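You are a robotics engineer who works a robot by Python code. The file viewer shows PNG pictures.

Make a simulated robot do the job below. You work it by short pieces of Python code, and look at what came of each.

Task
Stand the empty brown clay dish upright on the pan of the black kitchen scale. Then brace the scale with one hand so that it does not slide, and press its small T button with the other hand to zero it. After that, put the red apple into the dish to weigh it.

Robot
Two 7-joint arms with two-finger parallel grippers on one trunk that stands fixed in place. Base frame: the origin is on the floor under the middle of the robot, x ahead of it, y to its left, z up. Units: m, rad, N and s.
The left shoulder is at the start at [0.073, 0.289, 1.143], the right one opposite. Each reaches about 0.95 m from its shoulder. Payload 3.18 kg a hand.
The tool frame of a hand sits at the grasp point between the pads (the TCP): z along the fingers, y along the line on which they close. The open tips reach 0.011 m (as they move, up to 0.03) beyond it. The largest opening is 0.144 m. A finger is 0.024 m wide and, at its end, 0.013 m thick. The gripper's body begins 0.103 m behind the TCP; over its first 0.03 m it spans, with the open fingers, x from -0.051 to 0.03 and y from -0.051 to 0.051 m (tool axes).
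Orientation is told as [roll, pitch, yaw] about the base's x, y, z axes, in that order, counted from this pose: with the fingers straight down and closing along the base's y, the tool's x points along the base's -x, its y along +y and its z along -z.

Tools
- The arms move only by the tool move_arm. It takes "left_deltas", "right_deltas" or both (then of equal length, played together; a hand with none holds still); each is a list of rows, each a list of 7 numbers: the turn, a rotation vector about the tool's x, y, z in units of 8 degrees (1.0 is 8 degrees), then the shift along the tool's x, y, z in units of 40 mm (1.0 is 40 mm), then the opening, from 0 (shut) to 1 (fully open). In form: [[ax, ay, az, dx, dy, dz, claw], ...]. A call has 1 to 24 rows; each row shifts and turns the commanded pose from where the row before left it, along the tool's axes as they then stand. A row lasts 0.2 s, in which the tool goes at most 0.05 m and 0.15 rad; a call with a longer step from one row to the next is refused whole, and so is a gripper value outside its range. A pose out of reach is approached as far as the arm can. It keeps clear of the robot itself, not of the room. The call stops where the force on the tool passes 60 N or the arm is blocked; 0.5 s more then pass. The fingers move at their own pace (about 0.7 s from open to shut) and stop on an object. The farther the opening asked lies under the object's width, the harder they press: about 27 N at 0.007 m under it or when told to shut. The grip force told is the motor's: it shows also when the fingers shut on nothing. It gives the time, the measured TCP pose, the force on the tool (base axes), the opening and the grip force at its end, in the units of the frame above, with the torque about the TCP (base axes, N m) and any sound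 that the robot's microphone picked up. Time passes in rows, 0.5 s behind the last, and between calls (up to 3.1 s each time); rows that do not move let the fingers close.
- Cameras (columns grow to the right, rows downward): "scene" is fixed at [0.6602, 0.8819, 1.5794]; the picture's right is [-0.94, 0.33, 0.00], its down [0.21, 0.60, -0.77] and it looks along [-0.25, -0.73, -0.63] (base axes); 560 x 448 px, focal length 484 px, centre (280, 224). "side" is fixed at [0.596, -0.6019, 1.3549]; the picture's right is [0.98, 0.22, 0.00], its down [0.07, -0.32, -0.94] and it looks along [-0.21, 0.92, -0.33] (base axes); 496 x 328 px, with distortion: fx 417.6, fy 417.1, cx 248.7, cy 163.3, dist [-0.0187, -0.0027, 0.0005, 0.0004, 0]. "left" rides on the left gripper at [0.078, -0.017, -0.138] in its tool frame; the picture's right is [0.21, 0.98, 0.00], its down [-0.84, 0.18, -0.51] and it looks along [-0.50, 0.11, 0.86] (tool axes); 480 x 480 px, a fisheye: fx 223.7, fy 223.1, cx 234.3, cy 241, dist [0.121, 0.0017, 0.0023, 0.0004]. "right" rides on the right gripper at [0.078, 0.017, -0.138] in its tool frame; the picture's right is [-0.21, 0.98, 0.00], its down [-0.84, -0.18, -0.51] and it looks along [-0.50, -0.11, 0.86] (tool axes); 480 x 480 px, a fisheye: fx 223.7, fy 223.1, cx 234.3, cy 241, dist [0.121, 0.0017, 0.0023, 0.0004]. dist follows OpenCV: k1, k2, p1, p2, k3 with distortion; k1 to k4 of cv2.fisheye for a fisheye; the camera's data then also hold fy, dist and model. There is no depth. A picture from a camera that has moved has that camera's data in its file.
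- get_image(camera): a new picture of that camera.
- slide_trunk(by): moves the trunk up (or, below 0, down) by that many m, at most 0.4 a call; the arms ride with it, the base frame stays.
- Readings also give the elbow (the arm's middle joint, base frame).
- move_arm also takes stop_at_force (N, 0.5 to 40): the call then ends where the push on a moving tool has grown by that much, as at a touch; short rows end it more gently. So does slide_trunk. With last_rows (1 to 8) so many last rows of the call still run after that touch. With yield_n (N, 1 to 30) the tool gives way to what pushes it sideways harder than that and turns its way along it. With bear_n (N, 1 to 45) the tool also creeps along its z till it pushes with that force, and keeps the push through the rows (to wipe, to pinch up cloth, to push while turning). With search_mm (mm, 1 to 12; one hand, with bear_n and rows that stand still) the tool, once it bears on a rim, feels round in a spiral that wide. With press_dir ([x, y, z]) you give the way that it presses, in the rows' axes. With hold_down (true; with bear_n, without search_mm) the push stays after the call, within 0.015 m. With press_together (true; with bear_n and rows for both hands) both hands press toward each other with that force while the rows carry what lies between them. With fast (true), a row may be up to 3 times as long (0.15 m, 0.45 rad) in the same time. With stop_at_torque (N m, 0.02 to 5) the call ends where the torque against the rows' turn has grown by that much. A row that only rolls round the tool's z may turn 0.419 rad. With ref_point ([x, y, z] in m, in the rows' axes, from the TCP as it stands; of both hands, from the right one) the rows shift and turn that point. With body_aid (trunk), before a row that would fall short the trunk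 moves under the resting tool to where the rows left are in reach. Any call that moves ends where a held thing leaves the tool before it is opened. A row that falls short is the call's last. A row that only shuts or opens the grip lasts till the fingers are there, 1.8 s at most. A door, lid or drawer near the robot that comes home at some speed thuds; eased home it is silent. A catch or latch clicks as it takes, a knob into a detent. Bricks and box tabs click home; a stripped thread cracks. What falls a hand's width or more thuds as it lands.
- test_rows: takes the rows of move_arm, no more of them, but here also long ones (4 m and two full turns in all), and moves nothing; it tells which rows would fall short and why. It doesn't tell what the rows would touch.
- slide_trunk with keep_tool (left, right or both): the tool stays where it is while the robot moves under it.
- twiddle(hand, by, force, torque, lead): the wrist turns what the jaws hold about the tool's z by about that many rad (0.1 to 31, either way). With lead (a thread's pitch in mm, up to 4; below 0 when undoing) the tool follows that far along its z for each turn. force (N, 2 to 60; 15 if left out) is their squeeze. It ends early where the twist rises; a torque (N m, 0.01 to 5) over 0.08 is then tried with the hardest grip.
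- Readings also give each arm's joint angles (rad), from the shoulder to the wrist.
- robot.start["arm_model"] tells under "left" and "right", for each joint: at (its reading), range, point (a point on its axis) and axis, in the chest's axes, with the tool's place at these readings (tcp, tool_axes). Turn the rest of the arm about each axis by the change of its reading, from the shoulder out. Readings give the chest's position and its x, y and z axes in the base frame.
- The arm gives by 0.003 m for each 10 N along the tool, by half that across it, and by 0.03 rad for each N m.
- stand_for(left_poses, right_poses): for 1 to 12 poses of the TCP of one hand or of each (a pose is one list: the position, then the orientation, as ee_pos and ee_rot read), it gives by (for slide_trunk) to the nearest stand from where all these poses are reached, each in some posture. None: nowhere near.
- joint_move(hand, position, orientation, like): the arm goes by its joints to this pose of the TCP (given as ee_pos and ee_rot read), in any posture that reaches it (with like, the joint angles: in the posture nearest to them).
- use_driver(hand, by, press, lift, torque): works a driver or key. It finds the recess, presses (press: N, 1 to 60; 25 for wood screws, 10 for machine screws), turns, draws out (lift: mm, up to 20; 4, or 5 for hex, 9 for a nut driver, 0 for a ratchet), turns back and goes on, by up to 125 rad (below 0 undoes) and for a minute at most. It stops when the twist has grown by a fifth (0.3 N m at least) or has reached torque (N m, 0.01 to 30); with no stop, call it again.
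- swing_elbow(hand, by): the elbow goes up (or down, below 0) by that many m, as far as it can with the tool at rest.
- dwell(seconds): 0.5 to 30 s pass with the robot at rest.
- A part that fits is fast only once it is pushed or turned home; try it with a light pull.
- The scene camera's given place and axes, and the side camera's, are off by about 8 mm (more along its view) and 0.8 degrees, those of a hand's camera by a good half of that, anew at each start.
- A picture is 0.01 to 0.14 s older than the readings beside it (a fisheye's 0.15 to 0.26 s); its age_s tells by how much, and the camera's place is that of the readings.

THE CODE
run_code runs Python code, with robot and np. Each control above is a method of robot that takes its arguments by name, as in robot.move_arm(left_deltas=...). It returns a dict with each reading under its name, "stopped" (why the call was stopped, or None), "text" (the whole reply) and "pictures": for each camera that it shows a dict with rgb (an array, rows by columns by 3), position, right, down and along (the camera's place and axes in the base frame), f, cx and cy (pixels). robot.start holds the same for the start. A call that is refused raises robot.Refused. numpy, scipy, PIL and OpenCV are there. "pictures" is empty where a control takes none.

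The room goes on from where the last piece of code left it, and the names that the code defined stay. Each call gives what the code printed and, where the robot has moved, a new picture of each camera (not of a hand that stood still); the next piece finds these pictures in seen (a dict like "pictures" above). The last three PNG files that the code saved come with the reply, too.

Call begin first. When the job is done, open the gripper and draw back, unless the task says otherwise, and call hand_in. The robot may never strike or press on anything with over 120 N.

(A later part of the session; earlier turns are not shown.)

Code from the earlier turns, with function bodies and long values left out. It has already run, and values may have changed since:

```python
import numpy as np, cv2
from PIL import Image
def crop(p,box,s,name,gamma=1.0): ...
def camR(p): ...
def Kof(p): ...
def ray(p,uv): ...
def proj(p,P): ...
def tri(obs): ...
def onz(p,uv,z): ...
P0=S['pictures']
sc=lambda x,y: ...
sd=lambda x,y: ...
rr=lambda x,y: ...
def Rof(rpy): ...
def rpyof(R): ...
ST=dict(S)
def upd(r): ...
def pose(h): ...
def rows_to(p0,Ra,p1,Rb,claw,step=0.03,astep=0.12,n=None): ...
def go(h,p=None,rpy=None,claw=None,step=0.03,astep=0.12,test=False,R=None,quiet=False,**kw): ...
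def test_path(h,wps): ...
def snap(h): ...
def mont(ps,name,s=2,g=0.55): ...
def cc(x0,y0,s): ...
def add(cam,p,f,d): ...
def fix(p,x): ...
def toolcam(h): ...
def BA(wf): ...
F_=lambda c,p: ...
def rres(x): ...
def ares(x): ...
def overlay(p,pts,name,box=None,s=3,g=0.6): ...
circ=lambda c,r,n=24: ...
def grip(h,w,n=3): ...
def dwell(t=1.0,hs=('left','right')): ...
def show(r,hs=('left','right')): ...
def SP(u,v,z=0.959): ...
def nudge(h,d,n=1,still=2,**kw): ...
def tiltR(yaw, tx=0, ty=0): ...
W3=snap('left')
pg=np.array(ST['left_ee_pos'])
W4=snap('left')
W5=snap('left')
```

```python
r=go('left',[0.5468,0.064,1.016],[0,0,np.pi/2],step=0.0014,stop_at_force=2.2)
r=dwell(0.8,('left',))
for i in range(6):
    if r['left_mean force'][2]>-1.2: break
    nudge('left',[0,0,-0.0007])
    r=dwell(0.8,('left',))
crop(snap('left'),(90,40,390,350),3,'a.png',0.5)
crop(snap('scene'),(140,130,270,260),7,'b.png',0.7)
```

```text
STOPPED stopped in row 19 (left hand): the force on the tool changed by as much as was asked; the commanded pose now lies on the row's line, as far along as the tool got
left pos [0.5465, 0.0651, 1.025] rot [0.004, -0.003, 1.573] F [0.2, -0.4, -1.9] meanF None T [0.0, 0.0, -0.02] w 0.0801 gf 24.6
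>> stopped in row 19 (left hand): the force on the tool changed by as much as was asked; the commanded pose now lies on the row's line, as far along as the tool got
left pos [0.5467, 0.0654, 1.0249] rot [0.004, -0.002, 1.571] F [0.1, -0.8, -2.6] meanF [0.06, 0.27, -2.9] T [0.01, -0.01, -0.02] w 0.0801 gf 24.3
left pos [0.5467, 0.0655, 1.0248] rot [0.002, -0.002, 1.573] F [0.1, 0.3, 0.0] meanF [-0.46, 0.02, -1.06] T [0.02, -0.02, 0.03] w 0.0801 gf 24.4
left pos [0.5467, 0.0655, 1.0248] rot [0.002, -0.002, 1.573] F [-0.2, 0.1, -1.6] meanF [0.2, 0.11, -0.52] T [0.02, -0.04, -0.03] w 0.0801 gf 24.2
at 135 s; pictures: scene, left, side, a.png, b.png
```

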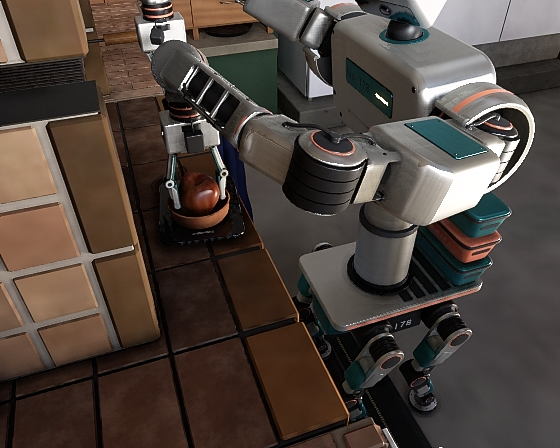

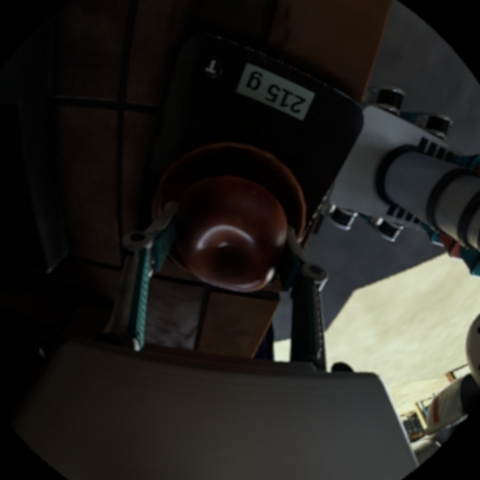

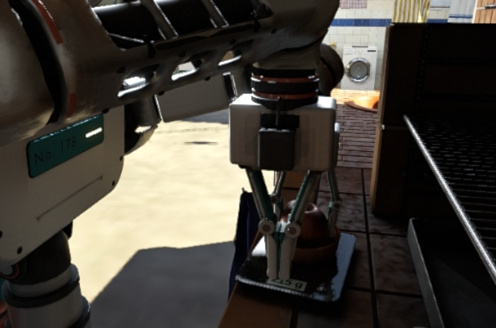

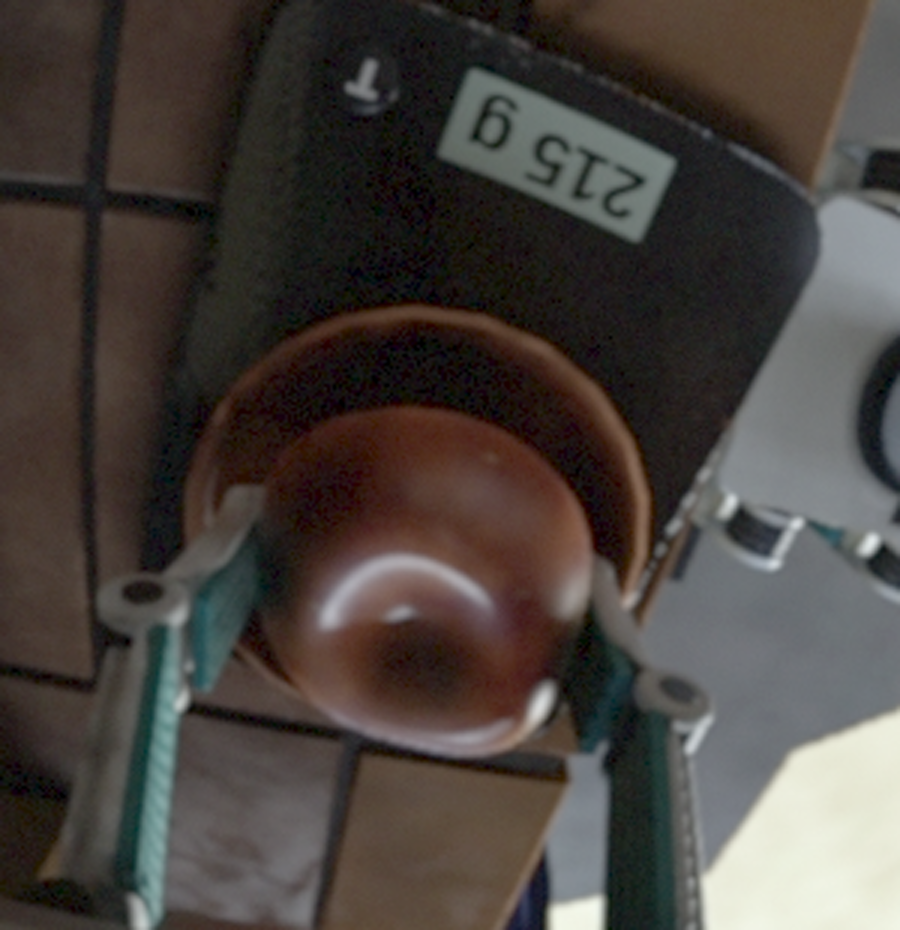

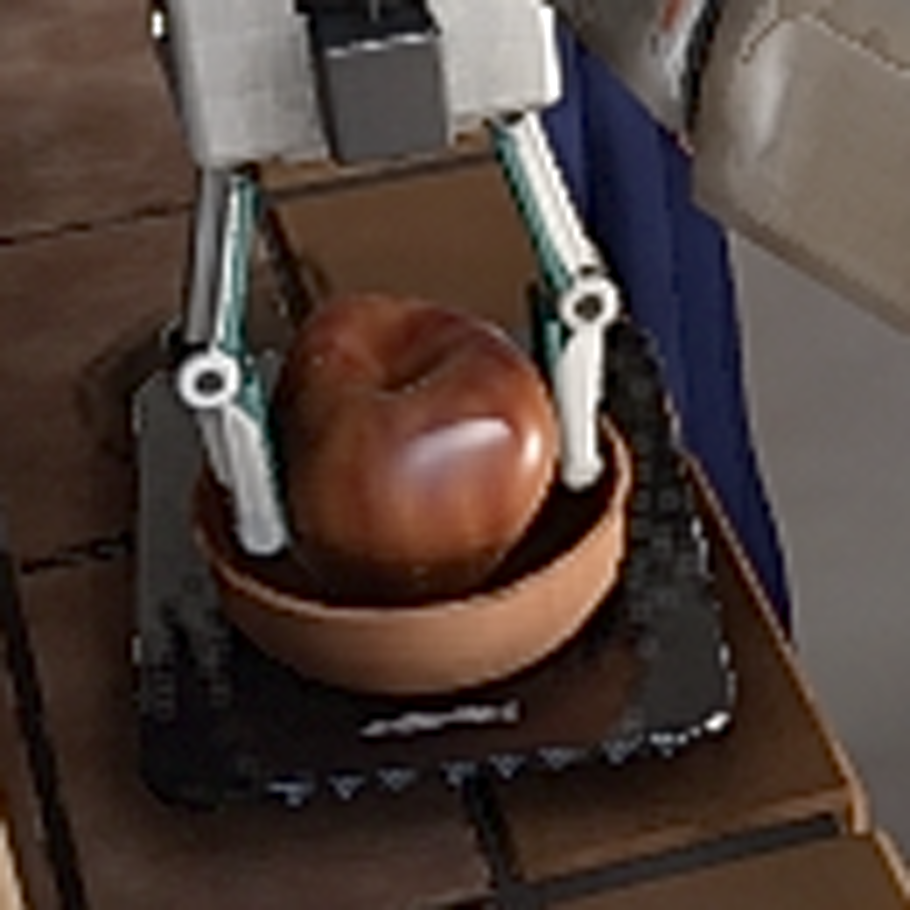

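```python
grip('left',0.091,4)
p,R=pose('left')
go('left',p+[0,0,0.012],R=R,step=0.004)
grip('left',0.144,4)
go('left',p+[0,0,0.10],R=R,step=0.015)
dwell(2,('left',))
crop(snap('left'),(90,40,390,350),3,'a.png',0.5)
crop(snap('scene'),(140,130,270,260),7,'b.png',0.7)
```

```text
left pos [0.547, 0.0659, 1.0255] rot [0.0, -0.002, 1.571] F [1.0, 0.6, 3.0] meanF [0.68, 0.03, 2.08] T [0.04, 0.17, -0.01] w 0.0913 gf 0.2
left pos [0.5459, 0.0648, 1.0351] rot [0.0, 0.0, 1.57] F [1.3, 0.5, -0.7] meanF None T [0.05, -0.02, -0.02] w 0.0908 gf 0.0
left pos [0.5459, 0.0648, 1.0352] rot [0.0, 0.0, 1.57] F [0.4, -0.2, 0.0] meanF [-0.27, 0.12, 0.07] T [0.04, 0.0, 0.01] w 0.1437 gf 0.1
left pos [0.5484, 0.0661, 1.1261] rot [0.0, 0.0, 1.57] F [-0.4, 0.3, 0.1] meanF None T [0.01, -0.01, 0.01] w 0.1437 gf 0.0
left pos [0.5481, 0.0661, 1.1265] rot [0.0, 0.0, 1.57] F [-0.4, 1.2, -0.4] meanF [-0.18, -0.24, 0.11] T [-0.01, -0.03, 0.0] w 0.1437 gf 0.1
at 143 s; pictures: scene, left, side, a.png, b.png
```

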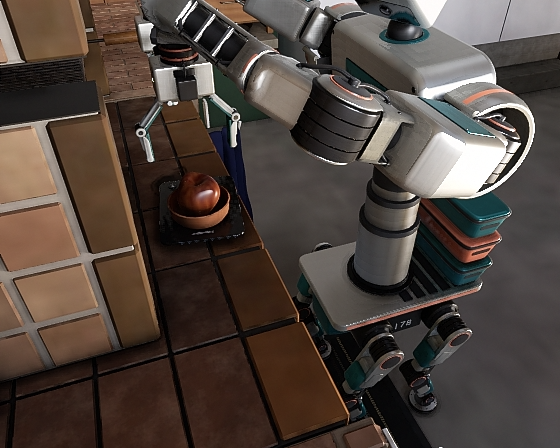

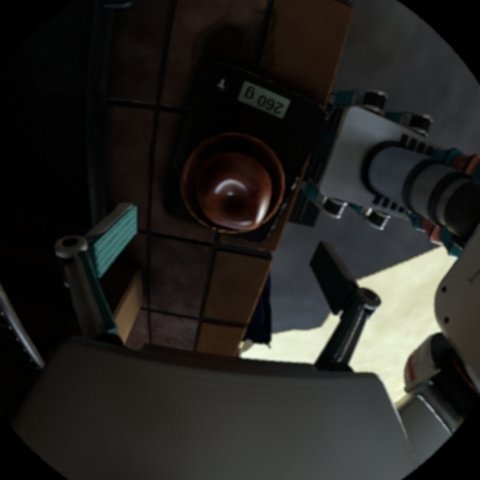

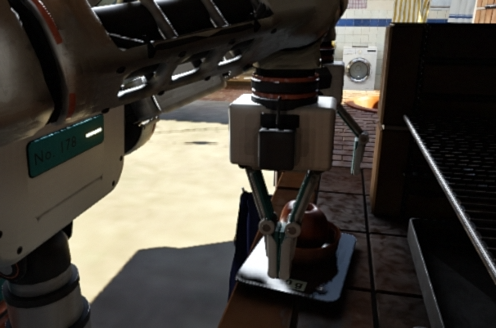

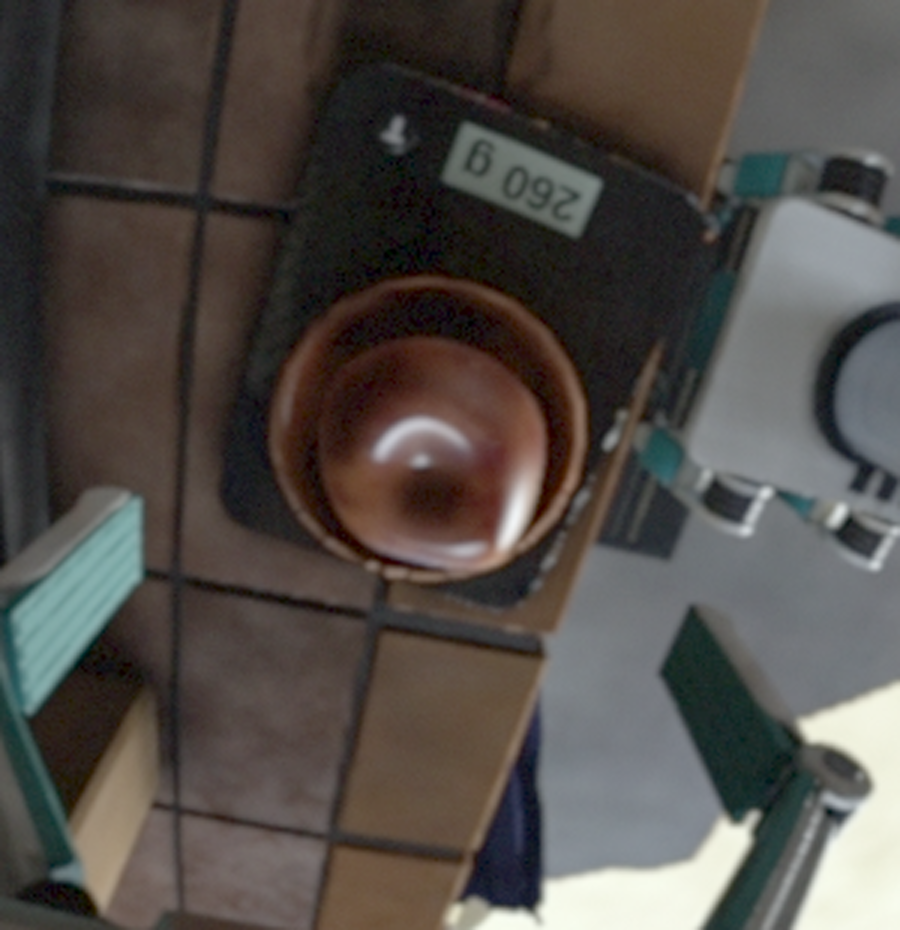

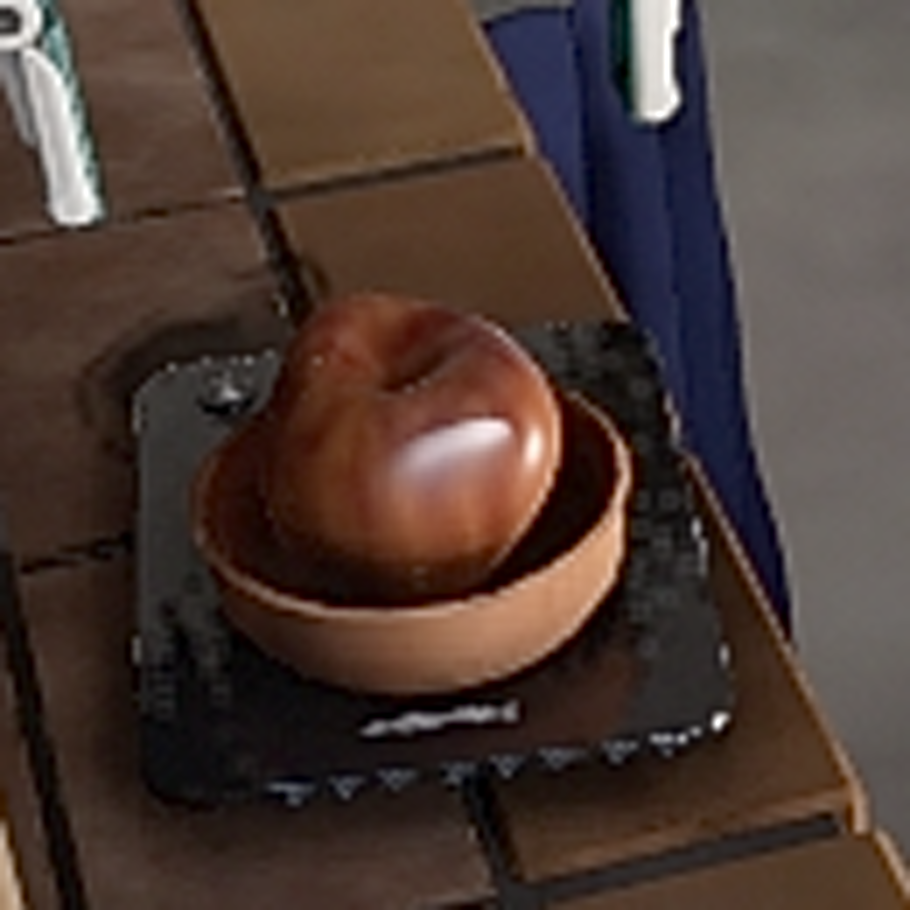

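```python
go('left',[0.42,0.28,1.20],[0,0,np.pi/2],step=0.03)
go('right',[0.48,-0.20,1.15],[0,0,-np.pi/2],step=0.03)
grip('right',0.144,4)
dwell(3)
crop(snap('right'),(130,0,370,140),4,'a.png',0.5)
go('right',[0.42,-0.25,1.22],[0,0,-np.pi/2],step=0.03)
dwell(2)
a=P0['scene']['rgb'][150:270,140:270]; b=snap('scene')['rgb'][150:270,140:270]
Image.fromarray(cv2.resize(((np.hstack([a,b])/255.)**0.7*255).astype(np.uint8),None,fx=5,fy=5,interpolation=cv2.INTER_CUBIC)).save('b.png')
crop(snap('side'),(210,170,390,320),5,'c.png',0.6)
```

```text
left pos [0.418, 0.2819, 1.2004] rot [0.0, 0.0, 1.57] F [-0.5, -0.8, -0.1] meanF None T [0.0, 0.02, -0.03] w 0.1437 gf 0.0
right pos [0.4782, -0.199, 1.1488] rot [0.004, 0.002, -1.573] F [-0.2, -0.4, 0.2] meanF None T [-0.03, -0.01, 0.01] w 0.0002 gf 20.3
right pos [0.4773, -0.1989, 1.1501] rot [0.004, 0.002, -1.573] F [0.0, 0.1, -0.6] meanF [-0.23, -0.18, 0.2] T [-0.02, 0.02, -0.01] w 0.1432 gf 0.1
left pos [0.4178, 0.282, 1.2005] rot [0.001, -0.005, 1.569] F [0.9, -0.1, -0.5] meanF [0.1, -0.02, -0.03] T [0.01, 0.02, -0.02] w 0.1437 gf 0.0
right pos [0.4773, -0.1989, 1.1501] rot [0.004, 0.002, -1.573] F [0.1, -0.1, -0.2] meanF [-0.12, -0.07, -0.04] T [-0.01, 0.01, -0.02] w 0.1432 gf 0.1
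right pos [0.4229, -0.2516, 1.2208] rot [-0.003, 0.001, -1.576] F [-0.2, -0.3, 0.0] meanF None T [0.0, 0.0, 0.01] w 0.1432 gf 0.1
left pos [0.4191, 0.2826, 1.2002] rot [0.001, -0.005, 1.569] F [0.8, 0.2, 0.3] meanF [-0.15, -0.01, 0.23] T [0.01, 0.05, -0.04] w 0.1437 gf 0.2
right pos [0.4227, -0.2514, 1.221] rot [-0.003, -0.001, -1.576] F [0.7, -0.4, -0.1] meanF [0.03, -0.05, -0.07] T [-0.02, -0.01, -0.04] w 0.1432 gf 0.0
at 155 s; pictures: scene, right, left, side, a.png, b.png, c.png
```

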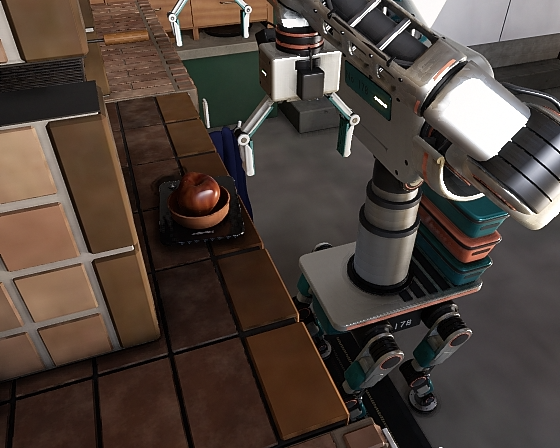

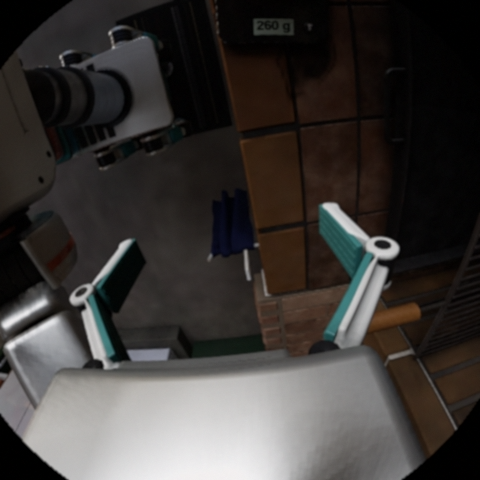

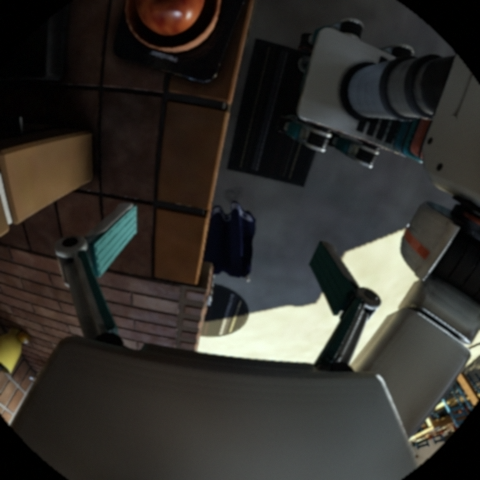

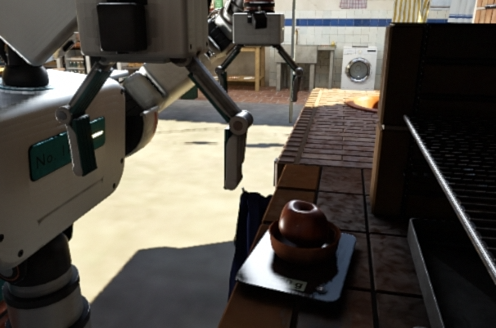

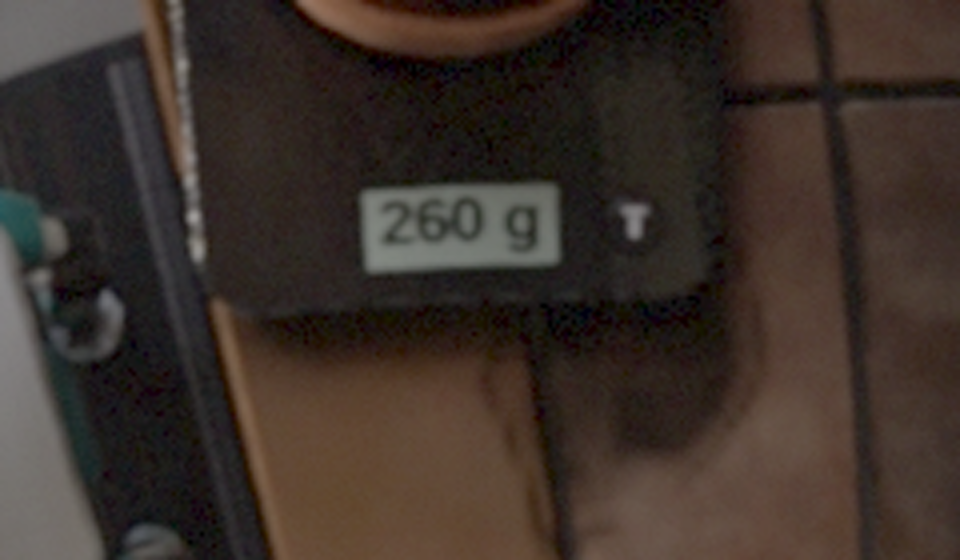

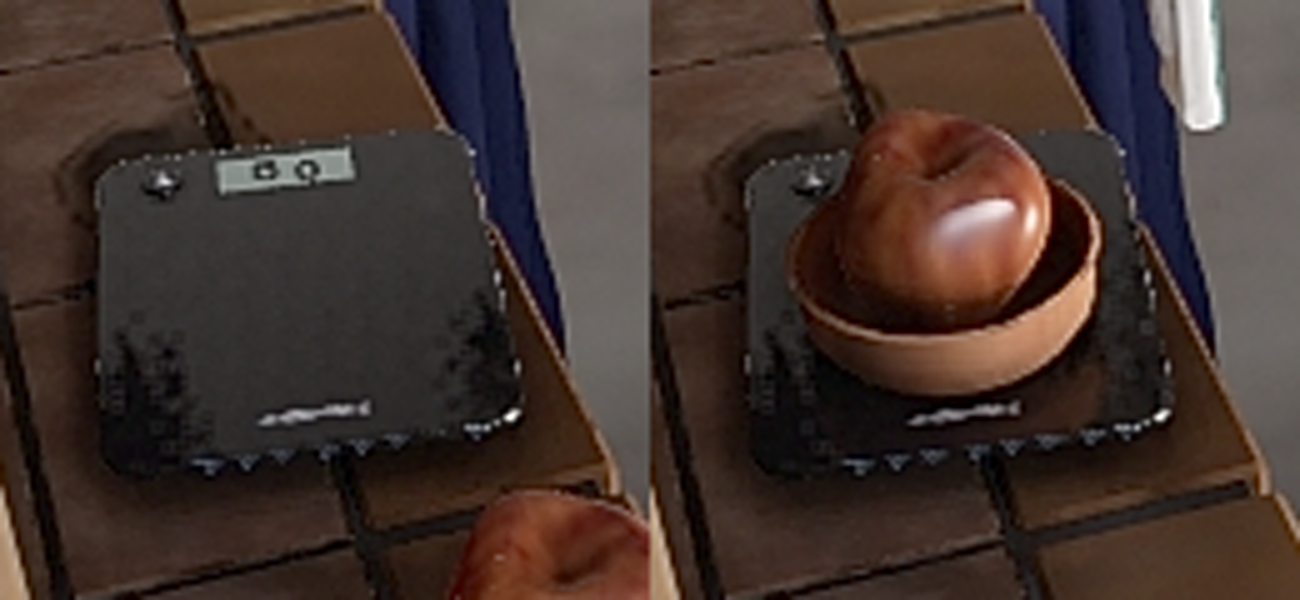

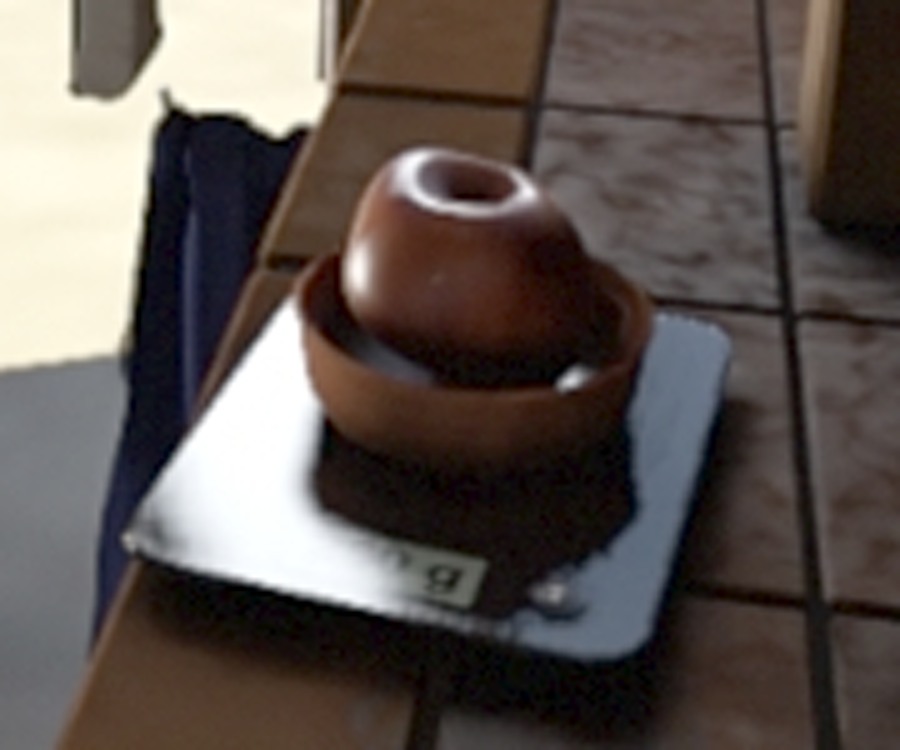

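Request:
hand_in()

```text
Handed in.
```

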